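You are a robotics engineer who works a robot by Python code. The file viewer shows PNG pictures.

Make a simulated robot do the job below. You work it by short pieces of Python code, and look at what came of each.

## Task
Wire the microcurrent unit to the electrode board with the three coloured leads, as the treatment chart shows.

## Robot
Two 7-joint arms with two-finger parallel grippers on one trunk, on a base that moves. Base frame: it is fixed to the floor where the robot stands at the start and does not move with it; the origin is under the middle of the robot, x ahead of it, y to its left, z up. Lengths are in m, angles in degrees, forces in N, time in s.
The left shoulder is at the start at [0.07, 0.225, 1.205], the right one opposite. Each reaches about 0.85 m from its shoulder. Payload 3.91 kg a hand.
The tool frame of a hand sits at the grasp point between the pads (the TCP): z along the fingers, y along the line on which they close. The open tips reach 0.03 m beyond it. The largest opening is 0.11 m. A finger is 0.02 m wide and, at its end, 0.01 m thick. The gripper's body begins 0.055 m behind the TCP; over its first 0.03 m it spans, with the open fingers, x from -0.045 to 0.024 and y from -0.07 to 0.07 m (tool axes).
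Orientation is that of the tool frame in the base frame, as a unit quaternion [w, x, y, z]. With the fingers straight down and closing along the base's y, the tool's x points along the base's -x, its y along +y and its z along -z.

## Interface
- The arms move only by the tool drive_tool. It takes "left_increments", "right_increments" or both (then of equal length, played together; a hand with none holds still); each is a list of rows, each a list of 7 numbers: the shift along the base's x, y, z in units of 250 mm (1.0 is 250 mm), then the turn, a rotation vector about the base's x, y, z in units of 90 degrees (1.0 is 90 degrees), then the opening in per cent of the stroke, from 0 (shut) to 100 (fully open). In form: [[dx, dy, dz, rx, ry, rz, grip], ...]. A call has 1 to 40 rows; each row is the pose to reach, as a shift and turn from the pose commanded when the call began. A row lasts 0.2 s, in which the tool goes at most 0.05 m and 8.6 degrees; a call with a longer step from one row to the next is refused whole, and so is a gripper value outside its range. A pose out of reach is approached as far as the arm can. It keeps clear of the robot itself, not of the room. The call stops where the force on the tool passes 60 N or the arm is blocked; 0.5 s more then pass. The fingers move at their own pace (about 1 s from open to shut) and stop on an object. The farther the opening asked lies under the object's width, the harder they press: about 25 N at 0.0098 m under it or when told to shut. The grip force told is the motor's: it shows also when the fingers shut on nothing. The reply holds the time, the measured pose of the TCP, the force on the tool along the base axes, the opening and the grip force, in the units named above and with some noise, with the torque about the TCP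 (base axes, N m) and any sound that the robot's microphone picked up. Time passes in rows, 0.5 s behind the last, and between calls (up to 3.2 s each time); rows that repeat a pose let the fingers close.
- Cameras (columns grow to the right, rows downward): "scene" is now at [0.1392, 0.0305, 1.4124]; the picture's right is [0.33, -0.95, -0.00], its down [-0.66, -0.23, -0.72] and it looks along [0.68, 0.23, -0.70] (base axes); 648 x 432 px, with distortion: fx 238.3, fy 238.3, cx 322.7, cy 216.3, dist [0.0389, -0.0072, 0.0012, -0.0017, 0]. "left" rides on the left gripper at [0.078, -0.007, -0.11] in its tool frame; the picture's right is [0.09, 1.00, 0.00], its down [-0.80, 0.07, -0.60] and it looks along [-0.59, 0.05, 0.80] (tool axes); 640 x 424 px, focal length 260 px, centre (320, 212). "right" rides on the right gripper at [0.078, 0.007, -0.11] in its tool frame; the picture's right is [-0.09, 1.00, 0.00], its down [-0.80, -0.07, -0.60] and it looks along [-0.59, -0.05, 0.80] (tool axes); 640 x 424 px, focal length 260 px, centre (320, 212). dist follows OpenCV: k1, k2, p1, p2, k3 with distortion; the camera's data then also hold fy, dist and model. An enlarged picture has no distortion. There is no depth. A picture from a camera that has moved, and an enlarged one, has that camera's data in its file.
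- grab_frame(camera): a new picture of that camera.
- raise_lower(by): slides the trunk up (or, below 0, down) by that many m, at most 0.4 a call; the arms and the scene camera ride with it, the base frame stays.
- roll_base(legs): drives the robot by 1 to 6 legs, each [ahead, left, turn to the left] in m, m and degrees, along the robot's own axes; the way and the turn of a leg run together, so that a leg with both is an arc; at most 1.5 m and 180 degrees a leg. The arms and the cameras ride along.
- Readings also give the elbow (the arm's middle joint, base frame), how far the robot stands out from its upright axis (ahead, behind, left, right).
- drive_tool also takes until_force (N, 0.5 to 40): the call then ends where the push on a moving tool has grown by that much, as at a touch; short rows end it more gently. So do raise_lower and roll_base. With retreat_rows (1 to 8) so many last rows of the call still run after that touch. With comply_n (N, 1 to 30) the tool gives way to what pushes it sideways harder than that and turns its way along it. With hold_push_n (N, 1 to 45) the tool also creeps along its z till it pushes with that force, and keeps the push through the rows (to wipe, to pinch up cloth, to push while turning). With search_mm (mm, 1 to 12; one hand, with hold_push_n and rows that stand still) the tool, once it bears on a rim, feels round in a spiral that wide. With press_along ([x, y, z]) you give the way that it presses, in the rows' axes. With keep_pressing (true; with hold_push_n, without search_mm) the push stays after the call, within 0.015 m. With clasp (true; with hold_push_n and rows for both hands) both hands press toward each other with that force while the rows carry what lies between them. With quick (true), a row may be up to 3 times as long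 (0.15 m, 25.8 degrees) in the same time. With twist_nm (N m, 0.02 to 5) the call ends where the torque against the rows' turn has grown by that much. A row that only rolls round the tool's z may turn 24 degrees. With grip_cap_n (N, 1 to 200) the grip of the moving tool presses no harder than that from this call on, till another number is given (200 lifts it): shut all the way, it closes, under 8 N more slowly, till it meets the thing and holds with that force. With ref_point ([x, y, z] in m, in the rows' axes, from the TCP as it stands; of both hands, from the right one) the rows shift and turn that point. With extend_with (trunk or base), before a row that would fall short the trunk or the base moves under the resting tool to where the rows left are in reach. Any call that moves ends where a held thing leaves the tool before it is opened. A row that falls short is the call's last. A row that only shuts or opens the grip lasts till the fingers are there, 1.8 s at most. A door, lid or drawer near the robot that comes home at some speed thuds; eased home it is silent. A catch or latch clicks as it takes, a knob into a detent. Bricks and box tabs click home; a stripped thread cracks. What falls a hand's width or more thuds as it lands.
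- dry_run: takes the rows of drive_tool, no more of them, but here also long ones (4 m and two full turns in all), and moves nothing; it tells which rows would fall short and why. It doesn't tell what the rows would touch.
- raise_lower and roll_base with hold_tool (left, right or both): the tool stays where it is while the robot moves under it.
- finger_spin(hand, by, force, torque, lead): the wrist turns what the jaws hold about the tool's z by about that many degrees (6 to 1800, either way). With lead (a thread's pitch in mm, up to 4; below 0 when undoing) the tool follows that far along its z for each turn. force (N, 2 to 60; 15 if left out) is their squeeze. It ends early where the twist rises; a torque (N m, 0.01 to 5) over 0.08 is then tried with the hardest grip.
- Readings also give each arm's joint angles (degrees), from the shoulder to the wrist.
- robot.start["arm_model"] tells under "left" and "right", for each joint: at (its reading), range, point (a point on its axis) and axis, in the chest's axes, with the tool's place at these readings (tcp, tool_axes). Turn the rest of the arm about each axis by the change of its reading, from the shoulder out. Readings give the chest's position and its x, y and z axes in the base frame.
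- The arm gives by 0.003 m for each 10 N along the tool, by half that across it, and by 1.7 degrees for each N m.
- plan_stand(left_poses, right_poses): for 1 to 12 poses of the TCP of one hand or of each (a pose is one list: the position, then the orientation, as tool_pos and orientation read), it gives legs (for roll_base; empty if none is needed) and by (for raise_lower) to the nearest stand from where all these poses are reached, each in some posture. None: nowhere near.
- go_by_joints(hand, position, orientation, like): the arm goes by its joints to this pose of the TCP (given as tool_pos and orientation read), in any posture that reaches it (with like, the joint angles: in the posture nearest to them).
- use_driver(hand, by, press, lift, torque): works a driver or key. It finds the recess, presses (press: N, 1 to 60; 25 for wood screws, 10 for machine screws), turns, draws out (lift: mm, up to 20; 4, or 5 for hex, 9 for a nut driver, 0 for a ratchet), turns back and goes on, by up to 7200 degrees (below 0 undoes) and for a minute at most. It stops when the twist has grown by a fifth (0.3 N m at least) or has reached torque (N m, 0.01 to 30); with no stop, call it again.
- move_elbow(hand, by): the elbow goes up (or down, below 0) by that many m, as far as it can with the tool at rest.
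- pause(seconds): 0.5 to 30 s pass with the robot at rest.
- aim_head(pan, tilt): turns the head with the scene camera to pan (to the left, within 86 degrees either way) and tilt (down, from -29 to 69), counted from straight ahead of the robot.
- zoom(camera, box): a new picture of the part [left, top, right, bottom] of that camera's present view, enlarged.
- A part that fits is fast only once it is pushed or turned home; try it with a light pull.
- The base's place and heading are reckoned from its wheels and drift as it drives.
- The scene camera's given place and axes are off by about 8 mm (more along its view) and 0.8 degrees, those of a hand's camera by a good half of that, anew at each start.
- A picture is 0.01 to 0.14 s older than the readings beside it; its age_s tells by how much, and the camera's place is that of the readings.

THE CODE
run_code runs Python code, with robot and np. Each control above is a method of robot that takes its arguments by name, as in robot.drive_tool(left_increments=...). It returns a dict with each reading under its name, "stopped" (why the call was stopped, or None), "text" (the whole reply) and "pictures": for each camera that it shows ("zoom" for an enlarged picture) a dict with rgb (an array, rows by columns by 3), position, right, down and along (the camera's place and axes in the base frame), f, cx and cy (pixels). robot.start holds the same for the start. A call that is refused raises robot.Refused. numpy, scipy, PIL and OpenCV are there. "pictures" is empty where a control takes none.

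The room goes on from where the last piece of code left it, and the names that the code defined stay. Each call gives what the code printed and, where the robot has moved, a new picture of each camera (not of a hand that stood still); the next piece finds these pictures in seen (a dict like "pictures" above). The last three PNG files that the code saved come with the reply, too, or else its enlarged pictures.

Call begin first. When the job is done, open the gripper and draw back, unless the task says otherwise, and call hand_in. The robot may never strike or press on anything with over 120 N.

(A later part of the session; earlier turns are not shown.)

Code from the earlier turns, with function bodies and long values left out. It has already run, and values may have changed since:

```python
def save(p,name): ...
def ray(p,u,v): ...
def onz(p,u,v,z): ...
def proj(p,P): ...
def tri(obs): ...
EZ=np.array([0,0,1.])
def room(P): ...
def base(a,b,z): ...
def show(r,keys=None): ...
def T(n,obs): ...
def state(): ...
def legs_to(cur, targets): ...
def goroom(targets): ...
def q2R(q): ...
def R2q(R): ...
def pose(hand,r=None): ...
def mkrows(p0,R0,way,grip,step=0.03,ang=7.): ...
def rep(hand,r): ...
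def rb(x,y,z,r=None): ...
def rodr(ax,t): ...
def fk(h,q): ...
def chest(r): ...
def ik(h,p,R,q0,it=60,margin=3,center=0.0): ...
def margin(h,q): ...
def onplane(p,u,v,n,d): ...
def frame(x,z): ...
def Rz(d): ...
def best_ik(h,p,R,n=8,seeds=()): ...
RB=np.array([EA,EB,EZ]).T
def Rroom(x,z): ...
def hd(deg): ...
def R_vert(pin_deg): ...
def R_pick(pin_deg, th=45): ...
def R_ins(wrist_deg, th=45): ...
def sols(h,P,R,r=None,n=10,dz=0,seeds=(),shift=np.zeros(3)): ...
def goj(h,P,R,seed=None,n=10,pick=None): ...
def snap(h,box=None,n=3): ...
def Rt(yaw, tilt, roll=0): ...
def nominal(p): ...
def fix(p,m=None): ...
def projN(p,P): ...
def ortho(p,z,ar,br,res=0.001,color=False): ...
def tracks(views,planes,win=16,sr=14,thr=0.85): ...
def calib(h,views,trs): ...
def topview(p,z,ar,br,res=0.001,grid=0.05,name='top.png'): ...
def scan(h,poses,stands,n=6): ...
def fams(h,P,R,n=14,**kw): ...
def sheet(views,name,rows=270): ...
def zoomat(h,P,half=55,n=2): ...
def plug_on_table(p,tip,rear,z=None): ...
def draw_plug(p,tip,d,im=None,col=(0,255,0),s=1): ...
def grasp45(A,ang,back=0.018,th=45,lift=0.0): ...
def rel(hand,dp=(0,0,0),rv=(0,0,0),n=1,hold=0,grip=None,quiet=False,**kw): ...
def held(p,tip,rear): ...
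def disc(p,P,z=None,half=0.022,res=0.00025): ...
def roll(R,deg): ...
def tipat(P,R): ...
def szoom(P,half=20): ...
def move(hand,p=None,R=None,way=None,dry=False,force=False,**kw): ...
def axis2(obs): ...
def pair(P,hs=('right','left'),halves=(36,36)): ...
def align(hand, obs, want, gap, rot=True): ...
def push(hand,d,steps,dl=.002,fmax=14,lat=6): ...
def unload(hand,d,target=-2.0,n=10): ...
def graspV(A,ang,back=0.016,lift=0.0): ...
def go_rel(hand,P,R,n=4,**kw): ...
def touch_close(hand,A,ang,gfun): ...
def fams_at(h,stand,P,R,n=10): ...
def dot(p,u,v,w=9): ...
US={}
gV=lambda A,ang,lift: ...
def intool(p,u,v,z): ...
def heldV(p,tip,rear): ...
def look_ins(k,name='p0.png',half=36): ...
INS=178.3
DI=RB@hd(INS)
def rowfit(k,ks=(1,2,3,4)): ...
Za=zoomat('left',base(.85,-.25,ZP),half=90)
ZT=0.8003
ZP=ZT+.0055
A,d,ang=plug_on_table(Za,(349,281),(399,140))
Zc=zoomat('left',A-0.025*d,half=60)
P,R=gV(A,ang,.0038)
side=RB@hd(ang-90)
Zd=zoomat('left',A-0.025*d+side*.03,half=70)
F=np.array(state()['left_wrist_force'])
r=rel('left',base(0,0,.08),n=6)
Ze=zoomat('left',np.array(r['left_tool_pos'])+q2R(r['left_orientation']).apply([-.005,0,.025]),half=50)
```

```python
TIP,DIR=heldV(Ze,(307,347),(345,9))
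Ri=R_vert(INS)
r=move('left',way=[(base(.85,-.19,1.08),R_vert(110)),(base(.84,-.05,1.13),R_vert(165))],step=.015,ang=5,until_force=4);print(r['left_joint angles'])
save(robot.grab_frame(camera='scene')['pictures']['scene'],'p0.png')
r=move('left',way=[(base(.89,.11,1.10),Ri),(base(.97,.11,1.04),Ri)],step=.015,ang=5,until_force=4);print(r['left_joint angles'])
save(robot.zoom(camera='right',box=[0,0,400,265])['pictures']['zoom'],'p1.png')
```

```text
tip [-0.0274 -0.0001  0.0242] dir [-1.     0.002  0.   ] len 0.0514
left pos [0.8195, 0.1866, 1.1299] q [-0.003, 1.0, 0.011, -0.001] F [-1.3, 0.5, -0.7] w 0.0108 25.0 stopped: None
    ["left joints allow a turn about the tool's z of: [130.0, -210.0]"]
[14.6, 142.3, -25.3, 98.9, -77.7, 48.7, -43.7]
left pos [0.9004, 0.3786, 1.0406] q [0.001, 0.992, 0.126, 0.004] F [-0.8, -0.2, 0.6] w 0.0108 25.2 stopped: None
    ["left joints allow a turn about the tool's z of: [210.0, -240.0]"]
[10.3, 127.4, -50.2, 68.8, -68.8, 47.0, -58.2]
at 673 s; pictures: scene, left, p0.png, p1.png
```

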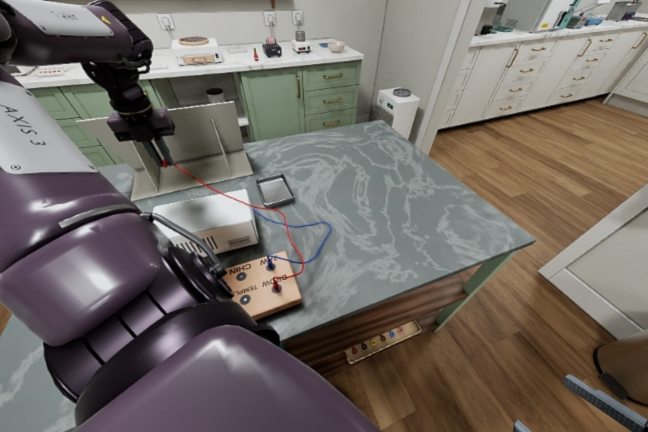

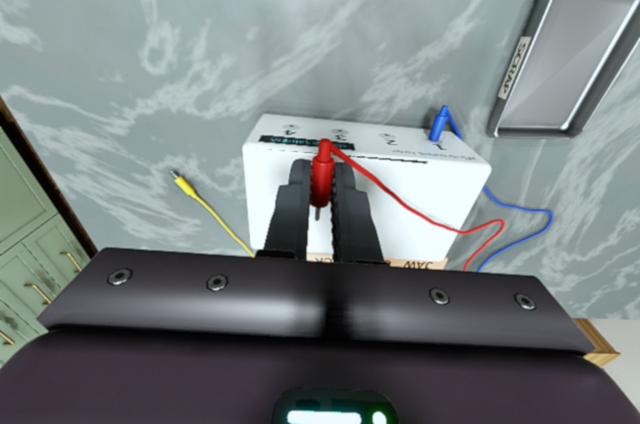

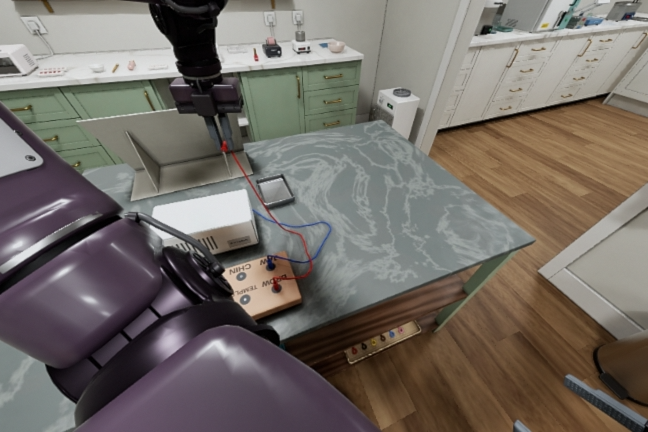

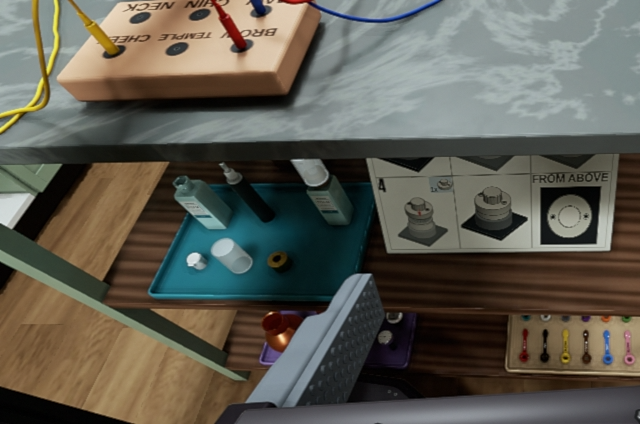

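```python
for k in US: US[k]=base(.9388,-.0217,.8497)+(k-1)*.055*(RB@hd(INS-90))
P=tipat(US[3]-.013*DI,Ri)
r=move('left',way=[(base(.992,.10,.96),Ri),(P-.008*DI+.01*EZ,Ri),(P,Ri)],step=.01,until_force=4);print(r['left_joint angles'])
r=go_rel('left',P,Ri,n=2)
off=rowfit(3)
Ze=look_ins(3)
```

```text
left pos [0.9186, 0.3604, 0.8735] q [0.001, 0.992, 0.128, -0.002] F [0.1, 0.1, 0.5] w 0.0108 24.9 stopped: None
    ["left joints allow a turn about the tool's z of: [210.0, -240.0]"]
[9.3, 108.9, -52.6, 66.8, -56.1, 33.3, -48.9]
left pos [0.917, 0.3603, 0.8737] q [0.001, 0.992, 0.128, -0.002] F [-0.7, 0.5, -0.1] w 0.0108 25.4 stopped: None
    ["left joints allow a turn about the tool's z of: [200.0, -230.0]"]
[1, 2, 3, 4] res [ 11.6   1.7 -15.1   1.5  -3.4  -0.5   7.   -2.6] yaw -0.74 sock [0.9406 0.0888 0.8462] sock-tip [-0.0134 -0.0003 -0.0035]
model tip px [313.7 187.4] socket px [313.8 272. ] tip-socket [0.0119 0.0007 0.    ]
at 687 s; pictures: scene, left, p0.png
```

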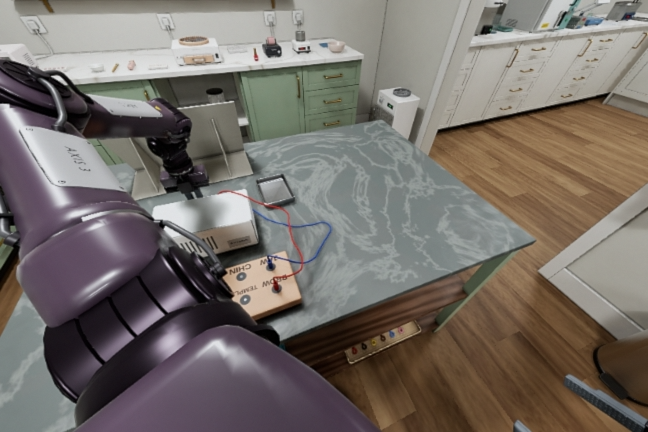

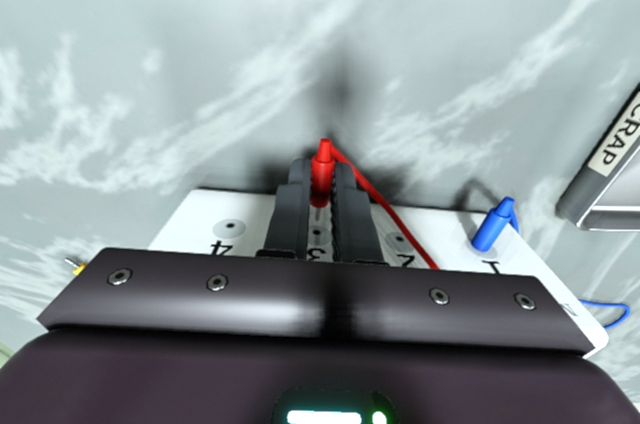

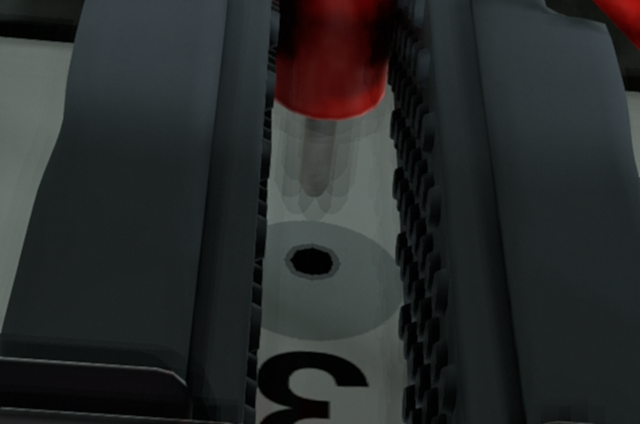

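```python
off=rowfit(3,ks=(2,3,4))
r=rel('left',off-.0045*DI-.0005*EZ,n=4,hold=1,until_force=3)
off=rowfit(3,ks=(2,3,4))
Ze=look_ins(3)
```

```text
[2, 3, 4] res [-0.2 -0.4  0.4  0.  -0.2  0.3] yaw -0.25 sock [0.943  0.0885 0.8491] sock-tip [-0.011  -0.0005 -0.0007]
left pos [0.9113, 0.3553, 0.8725] q [-0.001, 0.992, 0.127, -0.003] F [1.2, -0.3, 0.4] w 0.0108 25.0 stopped: None
    ["left joints allow a turn about the tool's z of: [200.0, -230.0]"]
[2, 3, 4] res [-0.2 -0.4  0.5  0.1 -0.3  0.2] yaw -0.18 sock [0.9418 0.0876 0.8493] sock-tip [-0.0051  0.0016  0.0007]
model tip px [343.1 234.5] socket px [319.3 275.6] tip-socket [ 0.0049 -0.0022 -0.0011]
at 693 s; pictures: scene, left, p0.png
```

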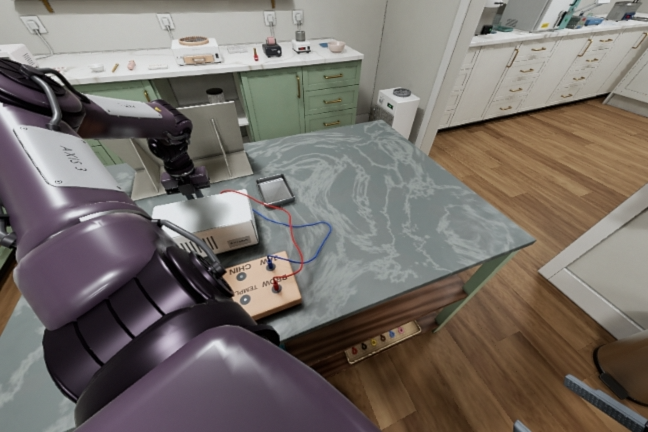

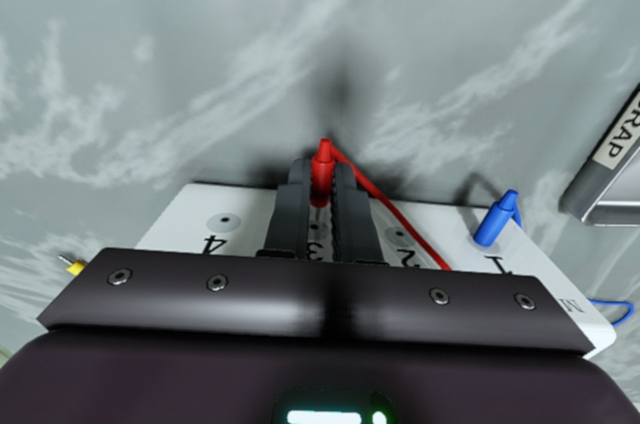

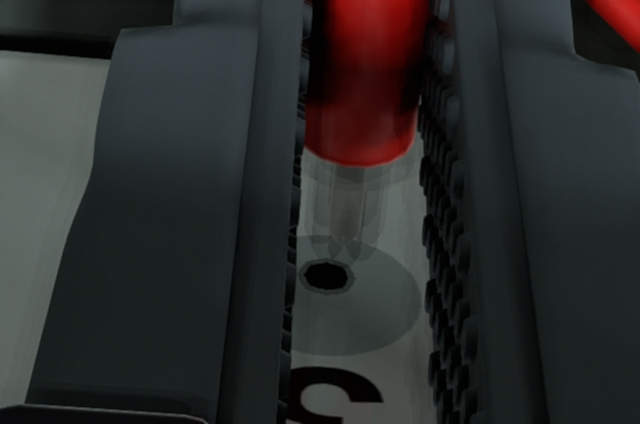

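```python
def servo(k,ks,gap=.004,n=4):
    for i in range(n):
        off=rowfit(k,ks=ks)-.0004*EZ;e=off-(off@DI)*DI
        if np.linalg.norm(e)<.0007 and abs(off@DI-gap)<.0015: return True
        rel('left',(off-gap*DI)*.85,n=2,hold=1,quiet=True)
    return False
ok=servo(3,(2,3,4));print(ok)
if ok: r=push('left',DI,5,fmax=6.5,lat=4)
Ze=look_ins(3)
```

```text
[2, 3, 4] res [ 0.3 -0.  -0.6 -0.1  0.3  0.2] yaw -0.17 sock [0.9417 0.0876 0.8493] sock-tip [-0.0052  0.0016  0.0008]
[2, 3, 4] res [-0.1 -0.1  0.2 -0.2 -0.1  0.3] yaw -0.12 sock [0.943  0.0886 0.8486] sock-tip [-0.0037 -0.0001  0.0005]
True
0 [0.9708 0.0863 0.8726] F [-0.5 -0.2 -0.2] w 0.0108  []
1 [0.9692 0.088  0.8716] F [-0.8 -0.3 -0.2] w 0.0108  []
2 [0.968  0.088  0.8734] F [ 0.2 -0.5  0.5] w 0.0108  []
3 [0.9677 0.0872 0.872 ] F [ 0.7 -1.8  0. ] w 0.0108  []
4 [0.9665 0.087  0.8736] F [ 2.8 -1.9 -0.1] w 0.0108  []
model tip px [319.6 299.3] socket px [317.1 279. ] tip-socket [-0.003  -0.0005 -0.0004]
at 703 s; pictures: scene, left, p0.png
```

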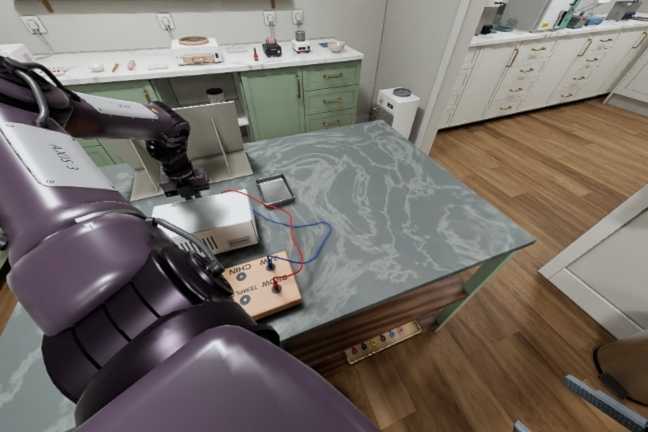

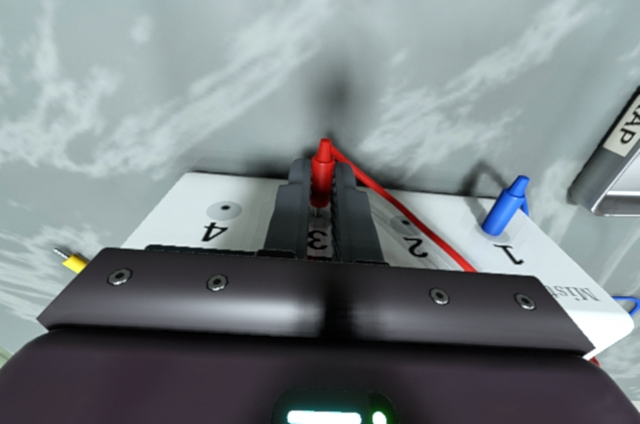

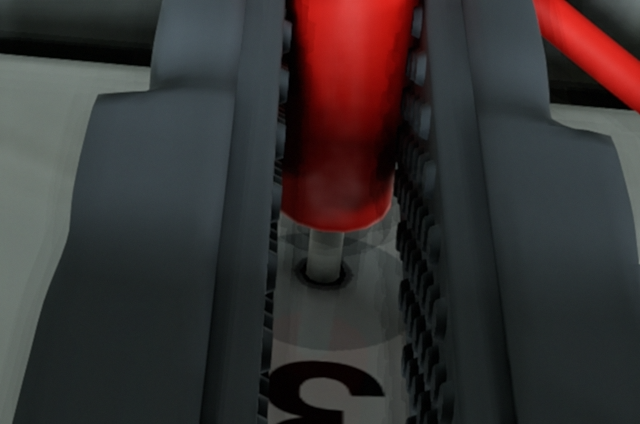

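```python
r=push('left',DI,12,fmax=14,lat=6.5,dl=.0017)
off=rowfit(3,ks=(2,4))
Ze=look_ins(3)
```

```text
0 [0.9629 0.0877 0.8711] F [ 2.8 -0.6  1.2] w 0.0108  []
1 [0.9621 0.0868 0.8727] F [ 4.9 -1.7 -2. ] w 0.0108  []
2 [0.9618 0.0867 0.8728] F [ 5.9 -0.6 -2. ] w 0.0108  []
3 [0.9614 0.0871 0.8735] F [ 7.9 -0.5 -2.6] w 0.0108  []
4 [0.9604 0.0869 0.8727] F [ 9.7 -1.  -0.9] w 0.0108  []
5 [0.9572 0.0867 0.8729] F [ 8.9 -1.8 -0.4] w 0.0108  ['heard: snap']
6 [0.9557 0.087  0.8717] F [ 9.2 -0.7 -3.2] w 0.0108  []
7 [0.9554 0.087  0.8718] F [12.3 -1.6 -0.6] w 0.0108  []
8 [0.9553 0.087  0.8718] F [14.5 -1.1 -1.8] w 0.0108  []
[2, 4] res [ 0.  -0.1 -0.   0.1] yaw -0.15 sock [0.9419 0.0879 0.8475] sock-tip [0.0136 0.     0.0003]
model tip px [313.7 375.9] socket px [317.9 281.3] tip-socket [-0.0137 -0.0004 -0.0025]
at 714 s; pictures: scene, left, p0.png
```

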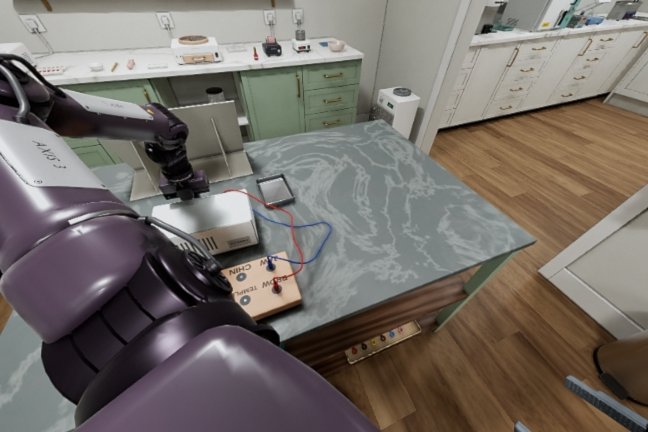

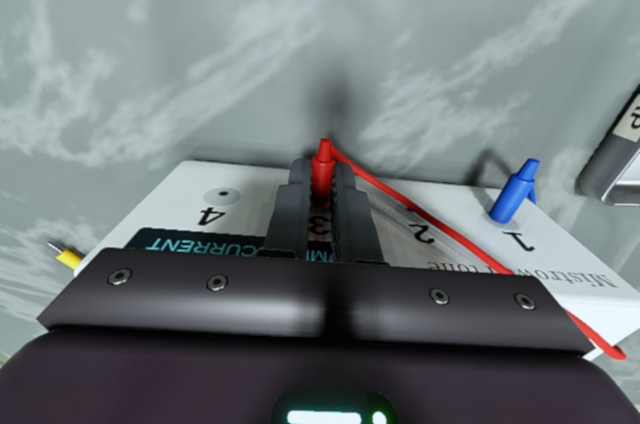

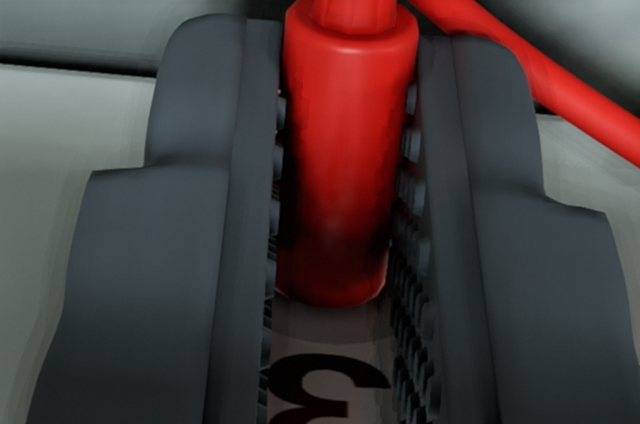

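```python
unload('left',DI,-2.0)
r=rel('left',.0008*DI,hold=1)
r=rel('left',grip=18,hold=3)
r=rel('left',base(.003,0,.02),n=5,until_force=5);r=rel('left',base(.025,0,.025),n=4)
p=fix(snap('left',box=[160,70,560,335],n=1));save(p,'p0.png')
r=move('left',way=[(base(.975,.10,.99),None),(base(.88,.28,.98),R_vert(180))],step=.02,ang=5,grip=30);print(r['left_joint angles'])
Za=zoomat('left',base(.83,.31,ZP),half=60);save(Za,'p1.png')
print(fams('left',base(.83,.31,.83),R_vert(31),n=20))
```

```text
[0.9554 0.0869 0.8717] [10.4 -0.9 -0.9] []
[0.9556 0.087  0.8715] [ 3.4 -1.3  0.3] []
[0.9557 0.0871 0.8714] [-1.7 -2.2 -1.3] []
[0.9557 0.0871 0.8714] [-1.6 -2.2 -2.1] []
[0.9558 0.087  0.8713] [-2.8 -1.7 -0.9] []
axial -4.0
left pos [0.893, 0.3518, 0.8713] q [0.0, 0.992, 0.13, -0.003] F [-3.2, -3.7, -1.2] w 0.0108 25.2 stopped: None
    ["left joints allow a turn about the tool's z of: [200.0, -230.0]"]
left pos [0.8953, 0.353, 0.8716] q [0.001, 0.992, 0.129, 0.001] F [0.1, 0.4, 0.3] w 0.0199 0.0 stopped: None
    ["left joints allow a turn about the tool's z of: [200.0, -230.0]"]
left pos [0.8961, 0.3542, 0.8911] q [0.001, 0.992, 0.129, 0.001] F [0.5, -0.4, 0.3] w 0.0197 0.1 stopped: None
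    ["left joints allow a turn about the tool's z of: [200.0, -230.0]"]
left pos [0.9207, 0.3599, 0.9165] q [0.001, 0.992, 0.129, 0.001] F [0.0, 0.0, 0.2] w 0.0197 0.0 stopped: None
    ["left joints allow a turn about the tool's z of: [210.0, -230.0]"]
left pos [0.7654, 0.5163, 0.9828] q [-0.003, 0.99, 0.141, 0.001] F [0.6, -0.6, 0.0] w 0.0328 0.0 stopped: None
    ["left joints allow a turn about the tool's z of: [190.0, -250.0]"]
[34.8, 138.4, -87.3, 82.8, -53.4, 42.1, -63.9]
[(20, [117, 67, 93, 81, 64, 14, -144]), (19, [-36, 114, -99, 84, 49, 23, -153]), (12, [67, 135, -110, 83, -55, 20, 139])]
at 733 s; pictures: scene, left, p0.png, p1.png
```

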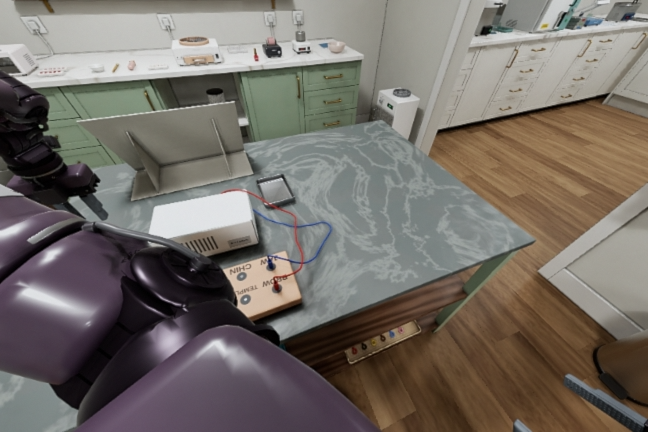

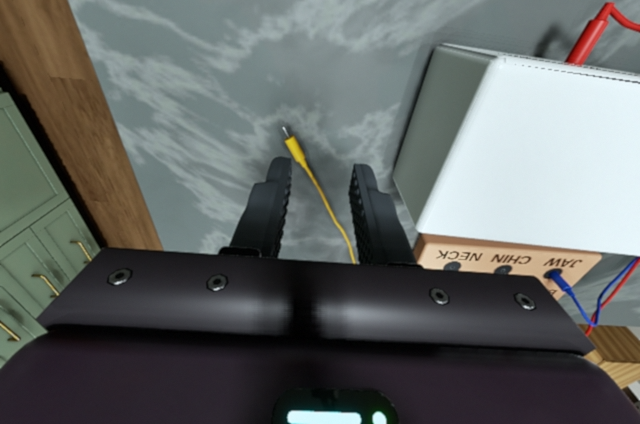

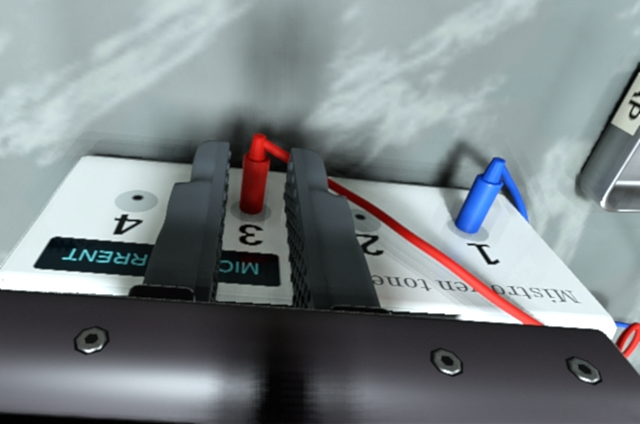

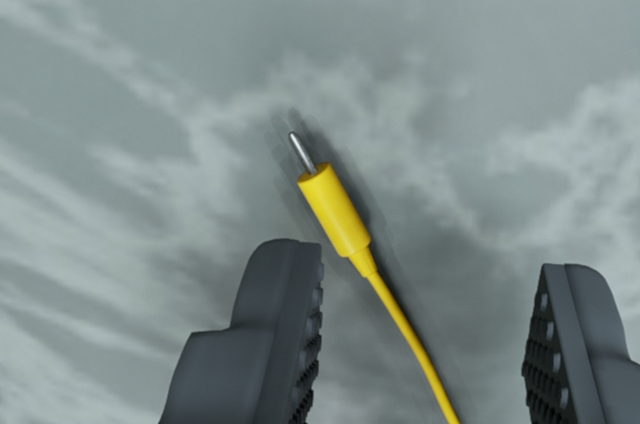

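```python
A,d,ang=plug_on_table(Za,(291,132),(370,276))
P,R=gV(A,ang,.014)
r=move('left',P+.12*EZ,R_vert(285),ang=7);print(r['left_joint angles'])
r=move('left',P+.08*EZ,R,ang=7);print(r['left_joint angles'])
r=move('left',P,R,step=.01,until_force=4);print(r['left_joint angles'])
Zc=zoomat('left',A-0.025*d,half=50)
save(draw_plug(Zc,A,d),'zc.png')
```

```text
tip [0.8552 0.3205 0.8058] len 0.0534 dir 30.3
left pos [0.7105, 0.5261, 0.9614] q [-0.001, 0.489, 0.872, 0.001] F [-0.2, -0.9, 0.5] w 0.0328 0.0 stopped: None
    ["left joints allow a turn about the tool's z of: [280.0, -140.0]"]
[57.2, 143.9, -89.0, 86.8, -71.7, 26.8, 28.7]
left pos [0.71, 0.5271, 0.925] q [-0.001, -0.394, 0.919, 0.001] F [-0.2, -0.4, -0.1] w 0.0328 0.0 stopped: None
    ["left joints allow a turn about the tool's z of: [360.0, -40.0]"]
[63.1, 141.8, -93.8, 86.3, -70.1, 22.0, 133.9]
left pos [0.7101, 0.5243, 0.8438] q [-0.001, -0.394, 0.919, 0.001] F [-0.5, 0.3, -0.2] w 0.0328 0.0 stopped: None
    ["left joints allow a turn about the tool's z of: [360.0, -40.0]"]
[70.8, 137.3, -106.3, 84.3, -61.8, 16.6, 135.3]
at 748 s; pictures: scene, left, zc.png
```

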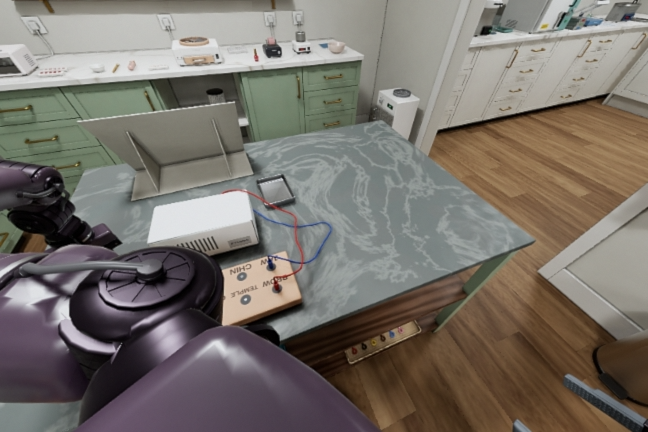

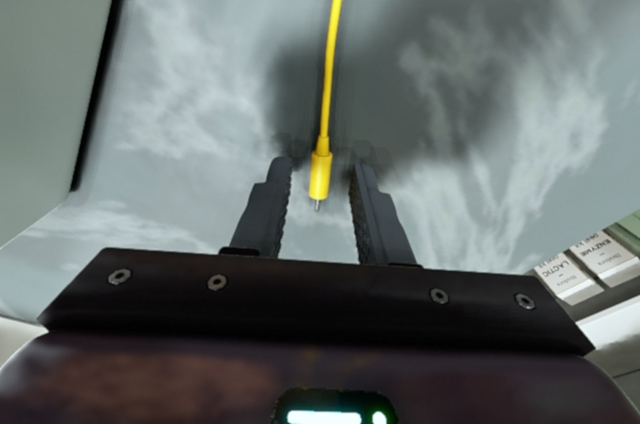

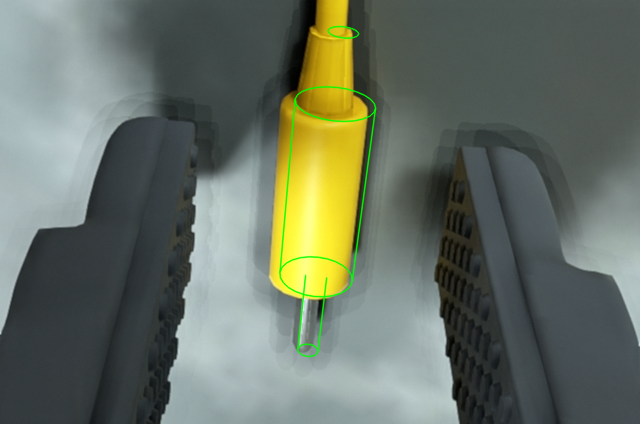

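```python
A,d,ang=plug_on_table(Zc,(303,352),(331,32))
r=touch_close('left',A,ang,gV)
r=rel('left',(0,0,.03),n=6);r=rel('left',base(0.02,0,.04),n=4)
Ze=zoomat('left',np.array(r['left_tool_pos'])+q2R(r['left_orientation']).apply([-.005,0,.025]),half=50);save(Ze,'p1.png')
r=move('left',base(.93,.28,.92),R_vert(290),ang=5,step=.012);print(r['left_joint angles'])
save(fix(snap('left',n=1)),'p0.png')
```

```text
tip [0.8559 0.3202 0.8058] len 0.0523 dir 31.3
left pos [0.7118, 0.5257, 0.8361] q [0.0, -0.407, 0.913, 0.001] F [0.0, 0.3, -0.4] w 0.0328 0.0 stopped: None
    ["left joints allow a turn about the tool's z of: [360.0, -40.0]"]
left pos [0.7114, 0.5262, 0.8304] q [0.0, -0.407, 0.913, 0.001] F [-0.4, -0.2, -0.9] w 0.0328 0.1 stopped: stopped in row 12 (left hand): the force on the tool changed by as much as was asked; the commanded pose now lies on the row's line, as far along as the tool got
    ["left joints allow a turn about the tool's z of: [360.0, -50.0]", "stopped in row 12 (left hand): the force on the tool changed by as much as was asked; the commanded pose now lies on the row's line, as far along as the tool got"]
F [-0.4  0.   0. ]
left pos [0.7122, 0.5261, 0.8298] q [0.0, -0.407, 0.913, 0.0] F [0.2, 0.3, -0.3] w 0.0328 0.0 stopped: None
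    ["left joints allow a turn about the tool's z of: [360.0, -40.0]"]
left pos [0.7108, 0.5258, 0.8303] q [0.004, -0.407, 0.914, -0.001] F [-0.8, 1.4, 1.4] w 0.013 0.3 stopped: None
    ["left joints allow a turn about the tool's z of: [360.0, -40.0]"]
left pos [0.7109, 0.5258, 0.8305] q [0.003, -0.406, 0.914, -0.001] F [-0.6, 0.4, -0.1] w 0.0111 24.7 stopped: None
    ["left joints allow a turn about the tool's z of: [360.0, -40.0]"]
left pos [0.7109, 0.5269, 0.8605] q [0.003, -0.406, 0.914, -0.001] F [-0.2, -0.2, -0.4] w 0.0111 25.0 stopped: None
    ["left joints allow a turn about the tool's z of: [360.0, -40.0]"]
left pos [0.7319, 0.5321, 0.901] q [0.003, -0.406, 0.914, -0.001] F [0.1, 0.0, -0.8] w 0.0111 24.5 stopped: None
    ["left joints allow a turn about the tool's z of: [360.0, -40.0]"]
left pos [0.8139, 0.5295, 0.9182] q [0.0, 0.45, 0.893, -0.002] F [-0.6, -0.1, 0.1] w 0.0111 24.9 stopped: None
    ["left joints allow a turn about the tool's z of: [310.0, -150.0]"]
[34.1, 123.8, -91.3, 69.1, -47.9, 43.0, 48.4]
at 768 s; pictures: scene, left, p1.png, p0.png
```

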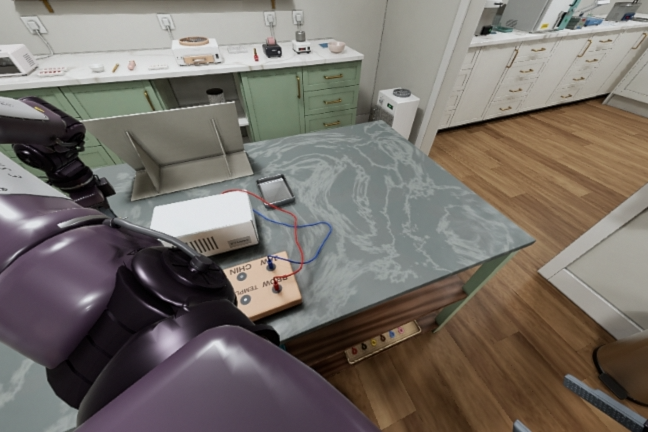

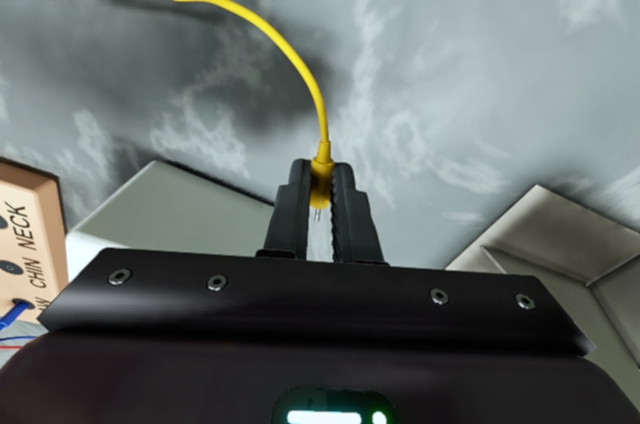

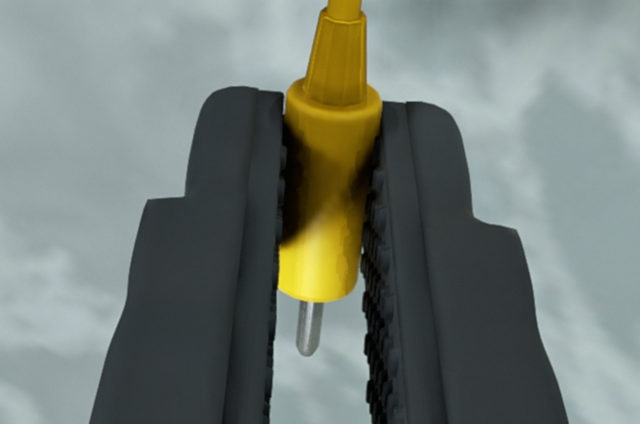

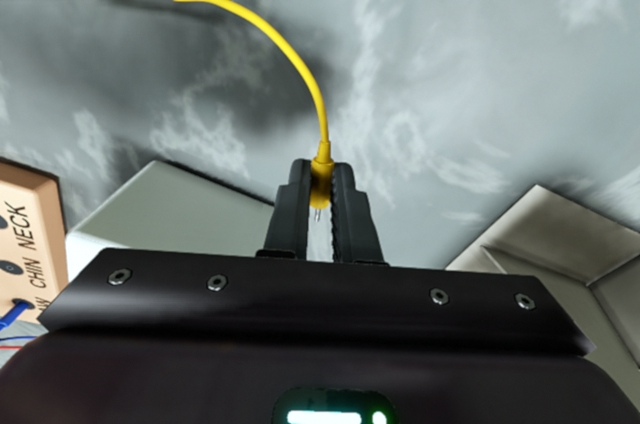

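```python
TIP,DIR=heldV(Ze,(307,351),(343,15))
Ri=R_vert(INS);P=tipat(US[4]-.013*DI,Ri)
r=move('left',way=[(base(.985,.22,.92),R_vert(220)),(base(.995,.16,.905),Ri)],step=.012,ang=5);print(r['left_joint angles'])
r=move('left',way=[(P-.008*DI+.01*EZ,Ri),(P,Ri)],step=.007,until_force=4);print(r['left_joint angles'])
r=go_rel('left',P,Ri,n=2)
off=rowfit(4,ks=(2,4))
Ze=look_ins(4)
```

```text
tip [-0.0282 -0.      0.0242] dir [-1.     0.007  0.   ] len 0.0514
left pos [0.9096, 0.4323, 0.9045] q [0.0, 0.992, 0.125, 0.001] F [-0.3, -0.7, -0.9] w 0.0111 25.3 stopped: None
    ["left joints allow a turn about the tool's z of: [210.0, -250.0]"]
[-8.6, 120.2, -68.4, 68.2, -15.9, 51.0, -27.6]
left pos [0.9054, 0.4119, 0.8759] q [-0.001, 0.992, 0.126, 0.001] F [-0.3, 0.1, -0.2] w 0.0111 25.5 stopped: None
    ["left joints allow a turn about the tool's z of: [200.0, -240.0]"]
[-10.0, 118.7, -65.5, 71.2, -16.7, 46.3, -26.3]
left pos [0.907, 0.4114, 0.8735] q [0.0, 0.992, 0.126, 0.001] F [-0.5, -0.4, 0.0] w 0.0111 24.9 stopped: None
    ["left joints allow a turn about the tool's z of: [200.0, -240.0]"]
[2, 4] res [ 0.  -0.4 -0.   0.4] yaw -0.33 sock [0.9454 0.1421 0.8487] sock-tip [-0.0125  0.0008 -0.0007]
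model tip px [343.1 169.5] socket px [318.1 272. ] tip-socket [ 0.0145 -0.002  -0.0004]
at 781 s; pictures: scene, left, p0.png
```

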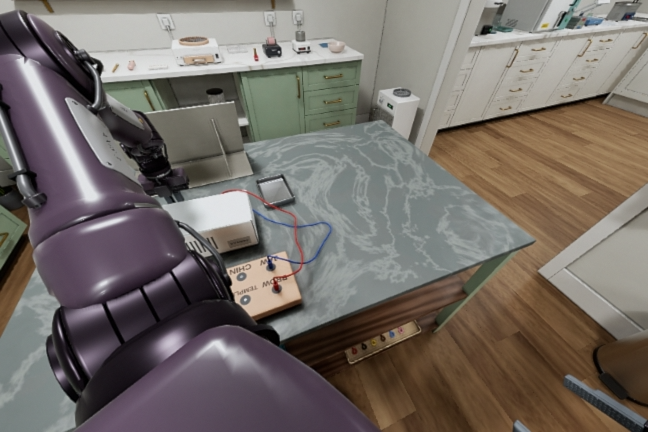

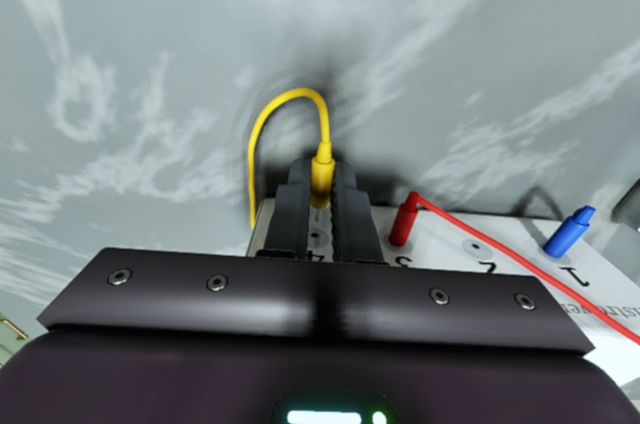

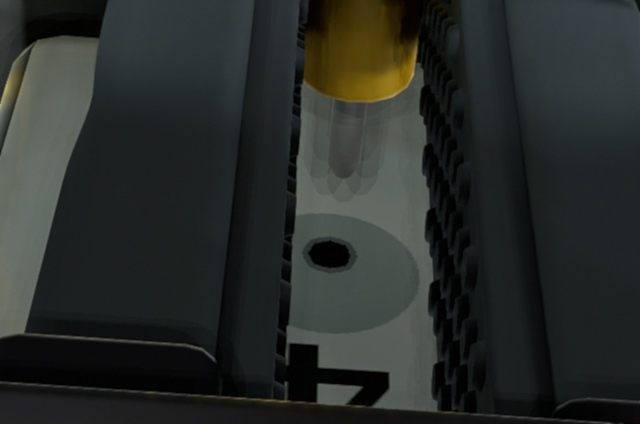

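```python
ok=servo(4,(2,4),n=5);print(ok)
if ok: r=push('left',DI,5,fmax=6.5,lat=4)
Ze=look_ins(4)
```

```text
[2, 4] res [ 0.  -0.4 -0.   0.4] yaw -0.32 sock [0.9455 0.1421 0.8487] sock-tip [-0.0127  0.0009 -0.0006]
[2, 4] res [ 0.  -0.4 -0.   0.4] yaw -0.3 sock [0.945  0.1426 0.849 ] sock-tip [-0.0055 -0.0007  0.0004]
[2, 4] res [ 0.  -0.4 -0.   0.4] yaw -0.32 sock [0.9445 0.1432 0.8487] sock-tip [-0.0046 -0.      0.0006]
True
0 [0.976  0.1435 0.8722] F [-0.1 -0.5  0.1] w 0.0111  []
1 [0.9726 0.1412 0.8736] F [-0.4  0.1 -0.3] w 0.0111  []
2 [0.9717 0.143  0.8733] F [-0.2 -0.9 -0.1] w 0.0111  []
3 [0.9703 0.1414 0.872 ] F [ 1.  -0.1 -2.3] w 0.0111  []
4 [0.9688 0.1411 0.8713] F [ 1.8  0.7 -1.9] w 0.0111  []
model tip px [325.5 287.3] socket px [312.9 280.7] tip-socket [-0.0029 -0.0015 -0.0027]
at 792 s; pictures: scene, left, p0.png
```

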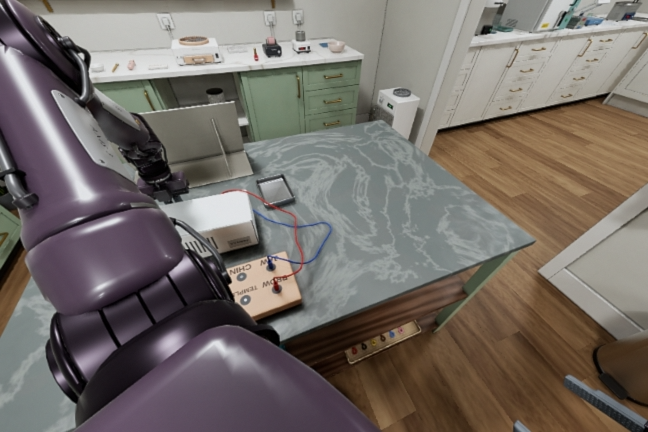

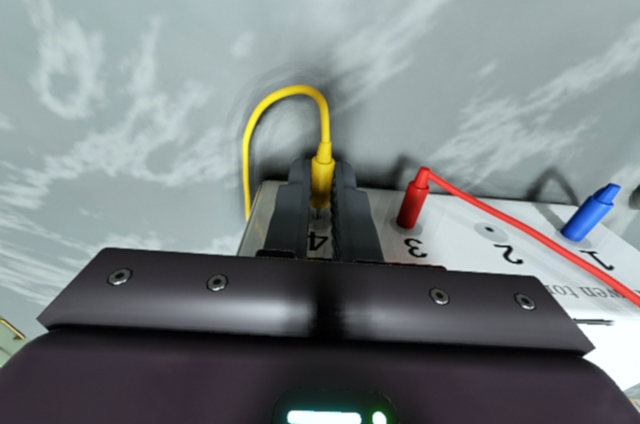

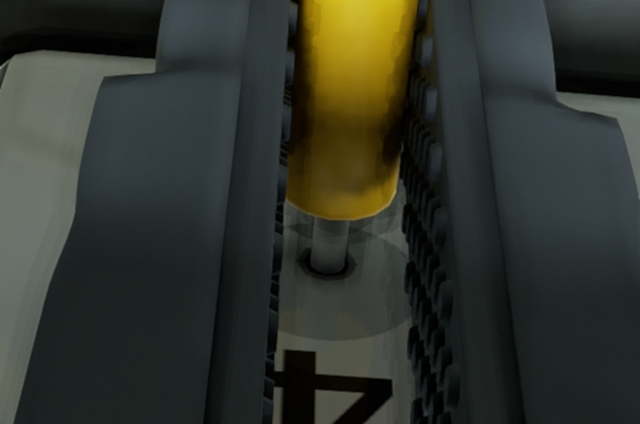

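```python
r=push('left',DI,12,fmax=14,lat=6.5,dl=.0017)
Ze=look_ins(4)
```

```text
0 [0.9671 0.1413 0.8726] F [ 3.8  0.6 -3. ] w 0.0111  []
1 [0.9655 0.1424 0.8736] F [ 2.5  0.2 -0.5] w 0.0111  []
2 [0.9644 0.1419 0.8725] F [ 4.9 -1.8 -1.3] w 0.0111  []
3 [0.964  0.1421 0.8716] F [ 6.5 -0.2 -0.7] w 0.0111  []
4 [0.9642 0.1414 0.8729] F [ 8.2 -0.3 -1.7] w 0.0111  []
5 [0.9632 0.1417 0.8713] F [11.2 -0.2 -1.3] w 0.0111  []
6 [0.9627 0.1417 0.8714] F [12.5 -0.2 -4.7] w 0.0111  []
7 [0.9577 0.1424 0.8736] F [10.1 -0.4 -5.4] w 0.0111  ['heard: snap']
8 [0.9576 0.1425 0.8737] F [12.8 -0.2 -4.3] w 0.0111  []
9 [0.9569 0.1428 0.8725] F [13.6  2.2 -5.7] w 0.0111  []
10 [0.9554 0.1433 0.873 ] F [13.8  1.7 -5. ] w 0.0111  []
11 [0.9526 0.1447 0.8745] F [13.8  3.9 -3.1] w 0.0111  []
model tip px [278.3 434.5] socket px [312.2 284.3] tip-socket [-0.0189  0.0022  0.0001]
at 804 s; pictures: scene, left, p0.png
```

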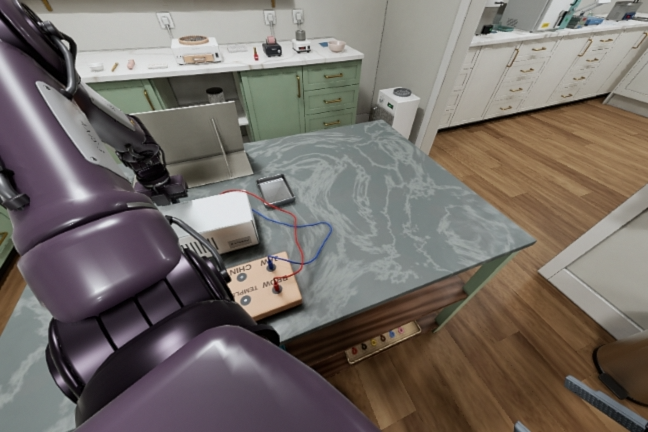

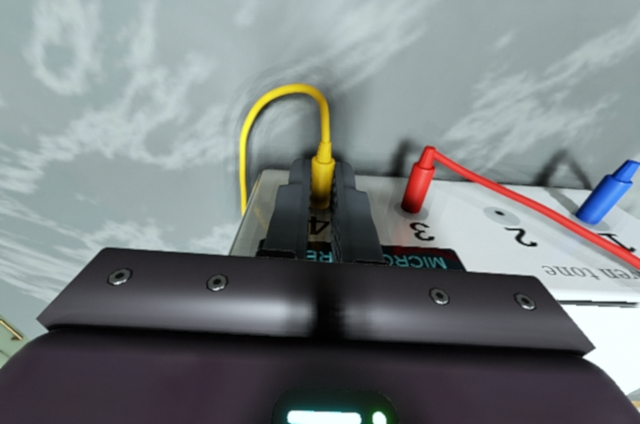

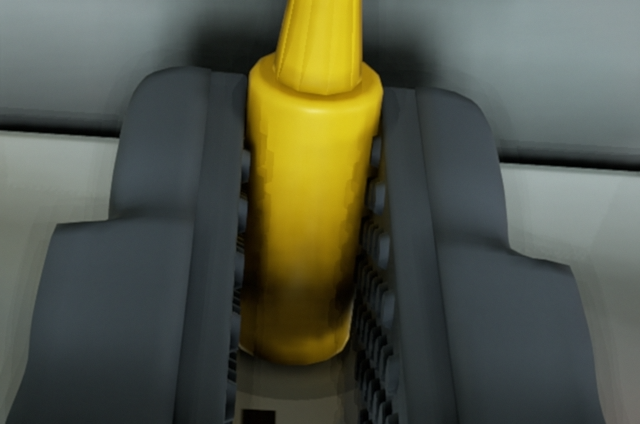

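```python
unload('left',DI,-2.0)
r=rel('left',.0008*DI,hold=1)
r=rel('left',grip=22,hold=3)
r=rel('left',base(.002,0,.025),n=5,until_force=5);r=rel('left',base(.02,0,.03),n=4)
r=move('left',base(.995,.06,.935),R_vert(180),step=.015,grip=100)
p=fix(snap('left',box=[150,70,500,302],n=1));save(p,'p0.png');PF=p
r=move('left',base(.97,.06,1.03),R_vert(180),step=.015)
p=fix(snap('left',box=[140,40,500,278],n=1));save(p,'p1.png')
```

```text
[0.9528 0.1446 0.8743] [ 8.1  2.  -2.5] []
[0.953  0.1446 0.8741] [ 0.4  3.8 -0.7] []
[0.953  0.1446 0.874 ] [ 0.   4.4 -1.6] []
[0.9531 0.1445 0.874 ] [-0.6  3.4 -2.2] []
[0.953  0.1447 0.8719] [-2.4  2.3 -2.4] []
axial -2.4
left pos [0.8741, 0.4063, 0.872] q [0.002, 0.992, 0.126, -0.002] F [-0.6, 3.9, -2.0] w 0.0111 25.0 stopped: None
    ["left joints allow a turn about the tool's z of: [200.0, -240.0]"]
left pos [0.8744, 0.4064, 0.8718] q [0.002, 0.992, 0.127, -0.005] F [-0.5, -0.7, 0.4] w 0.0247 0.1 stopped: None
    ["left joints allow a turn about the tool's z of: [200.0, -240.0]"]
left pos [0.8784, 0.4057, 0.897] q [0.003, 0.992, 0.127, -0.001] F [0.1, -0.1, 0.3] w 0.0247 0.2 stopped: None
    ["left joints allow a turn about the tool's z of: [200.0, -240.0]"]
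left pos [0.8981, 0.4098, 0.9292] q [0.003, 0.992, 0.127, -0.001] F [0.1, 0.4, 0.1] w 0.0247 0.1 stopped: None
    ["left joints allow a turn about the tool's z of: [210.0, -240.0]"]
left pos [0.9371, 0.3389, 0.9345] q [0.002, 0.99, 0.141, 0.0] F [-0.3, 0.0, -0.4] w 0.1101 0.1 stopped: None
    ["left joints allow a turn about the tool's z of: [220.0, -230.0]"]
left pos [0.914, 0.3312, 1.0303] q [-0.002, 0.99, 0.143, 0.002] F [0.2, 0.6, -0.6] w 0.1101 0.1 stopped: None
    ["left joints allow a turn about the tool's z of: [220.0, -230.0]"]
at 823 s; pictures: scene, left, p0.png, p1.png
```

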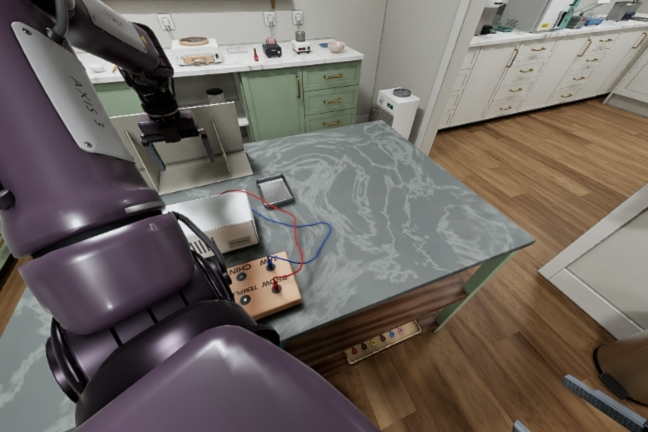

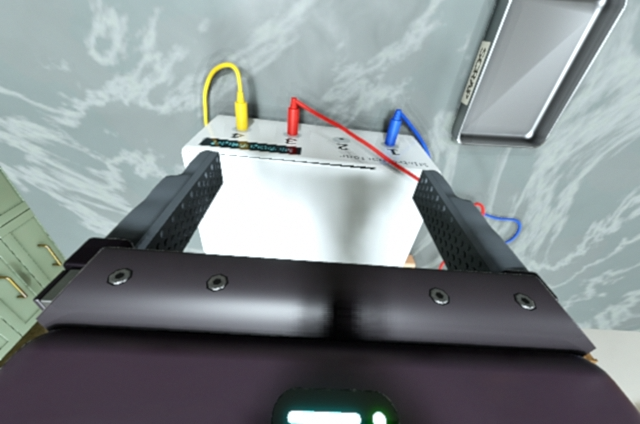

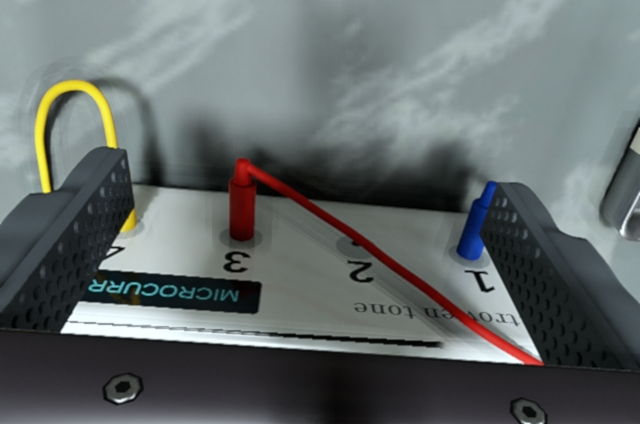

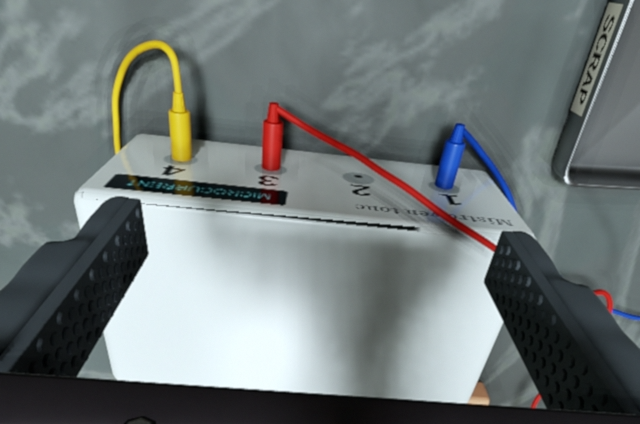

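```python
r=move('left',base(.905,.06,1.0),Rt(0,15),step=.015,ang=4)
p=fix(snap('left',n=1));print(room(p['position']))
ims=[zoomat('left',US[k]-.015*DI,half=30,n=1)['rgb'][:,110:530] for k in(4,3,1)]
save(np.hstack(ims),'p0.png')
print('unit corners',[room(onz(p,u,v,.909)).round(3) for u,v in [proj(p,base(.938,-.062,.909))]])
r=move('left',base(.85,.03,1.12),Rt(0,5),step=.015,ang=4)
p=fix(snap('left',box=[40,0,580,270],n=1));save(p,'p1.png')
topview(fix(snap('left',n=1)),.909,(.55,1.0),(-.3,.4),name='top.png')
```

```text
left pos [0.8519, 0.3103, 1.0002] q [-0.019, 0.981, 0.142, 0.131] F [-0.9, -0.2, 0.3] w 0.1101 0.0 stopped: None
    ["left joints allow a turn about the tool's z of: [150.0, -210.0]"]
[0.9479762  0.06581987 1.11746577]
unit corners [array([ 0.938, -0.062,  0.909])]
left pos [0.8077, 0.2667, 1.121] q [-0.008, 0.989, 0.143, 0.041] F [0.4, 0.0, 0.2] w 0.1101 0.2 stopped: None
    ["left joints allow a turn about the tool's z of: [130.0, -210.0]"]
at 833 s; pictures: scene, left, p0.png, p1.png, top.png
```

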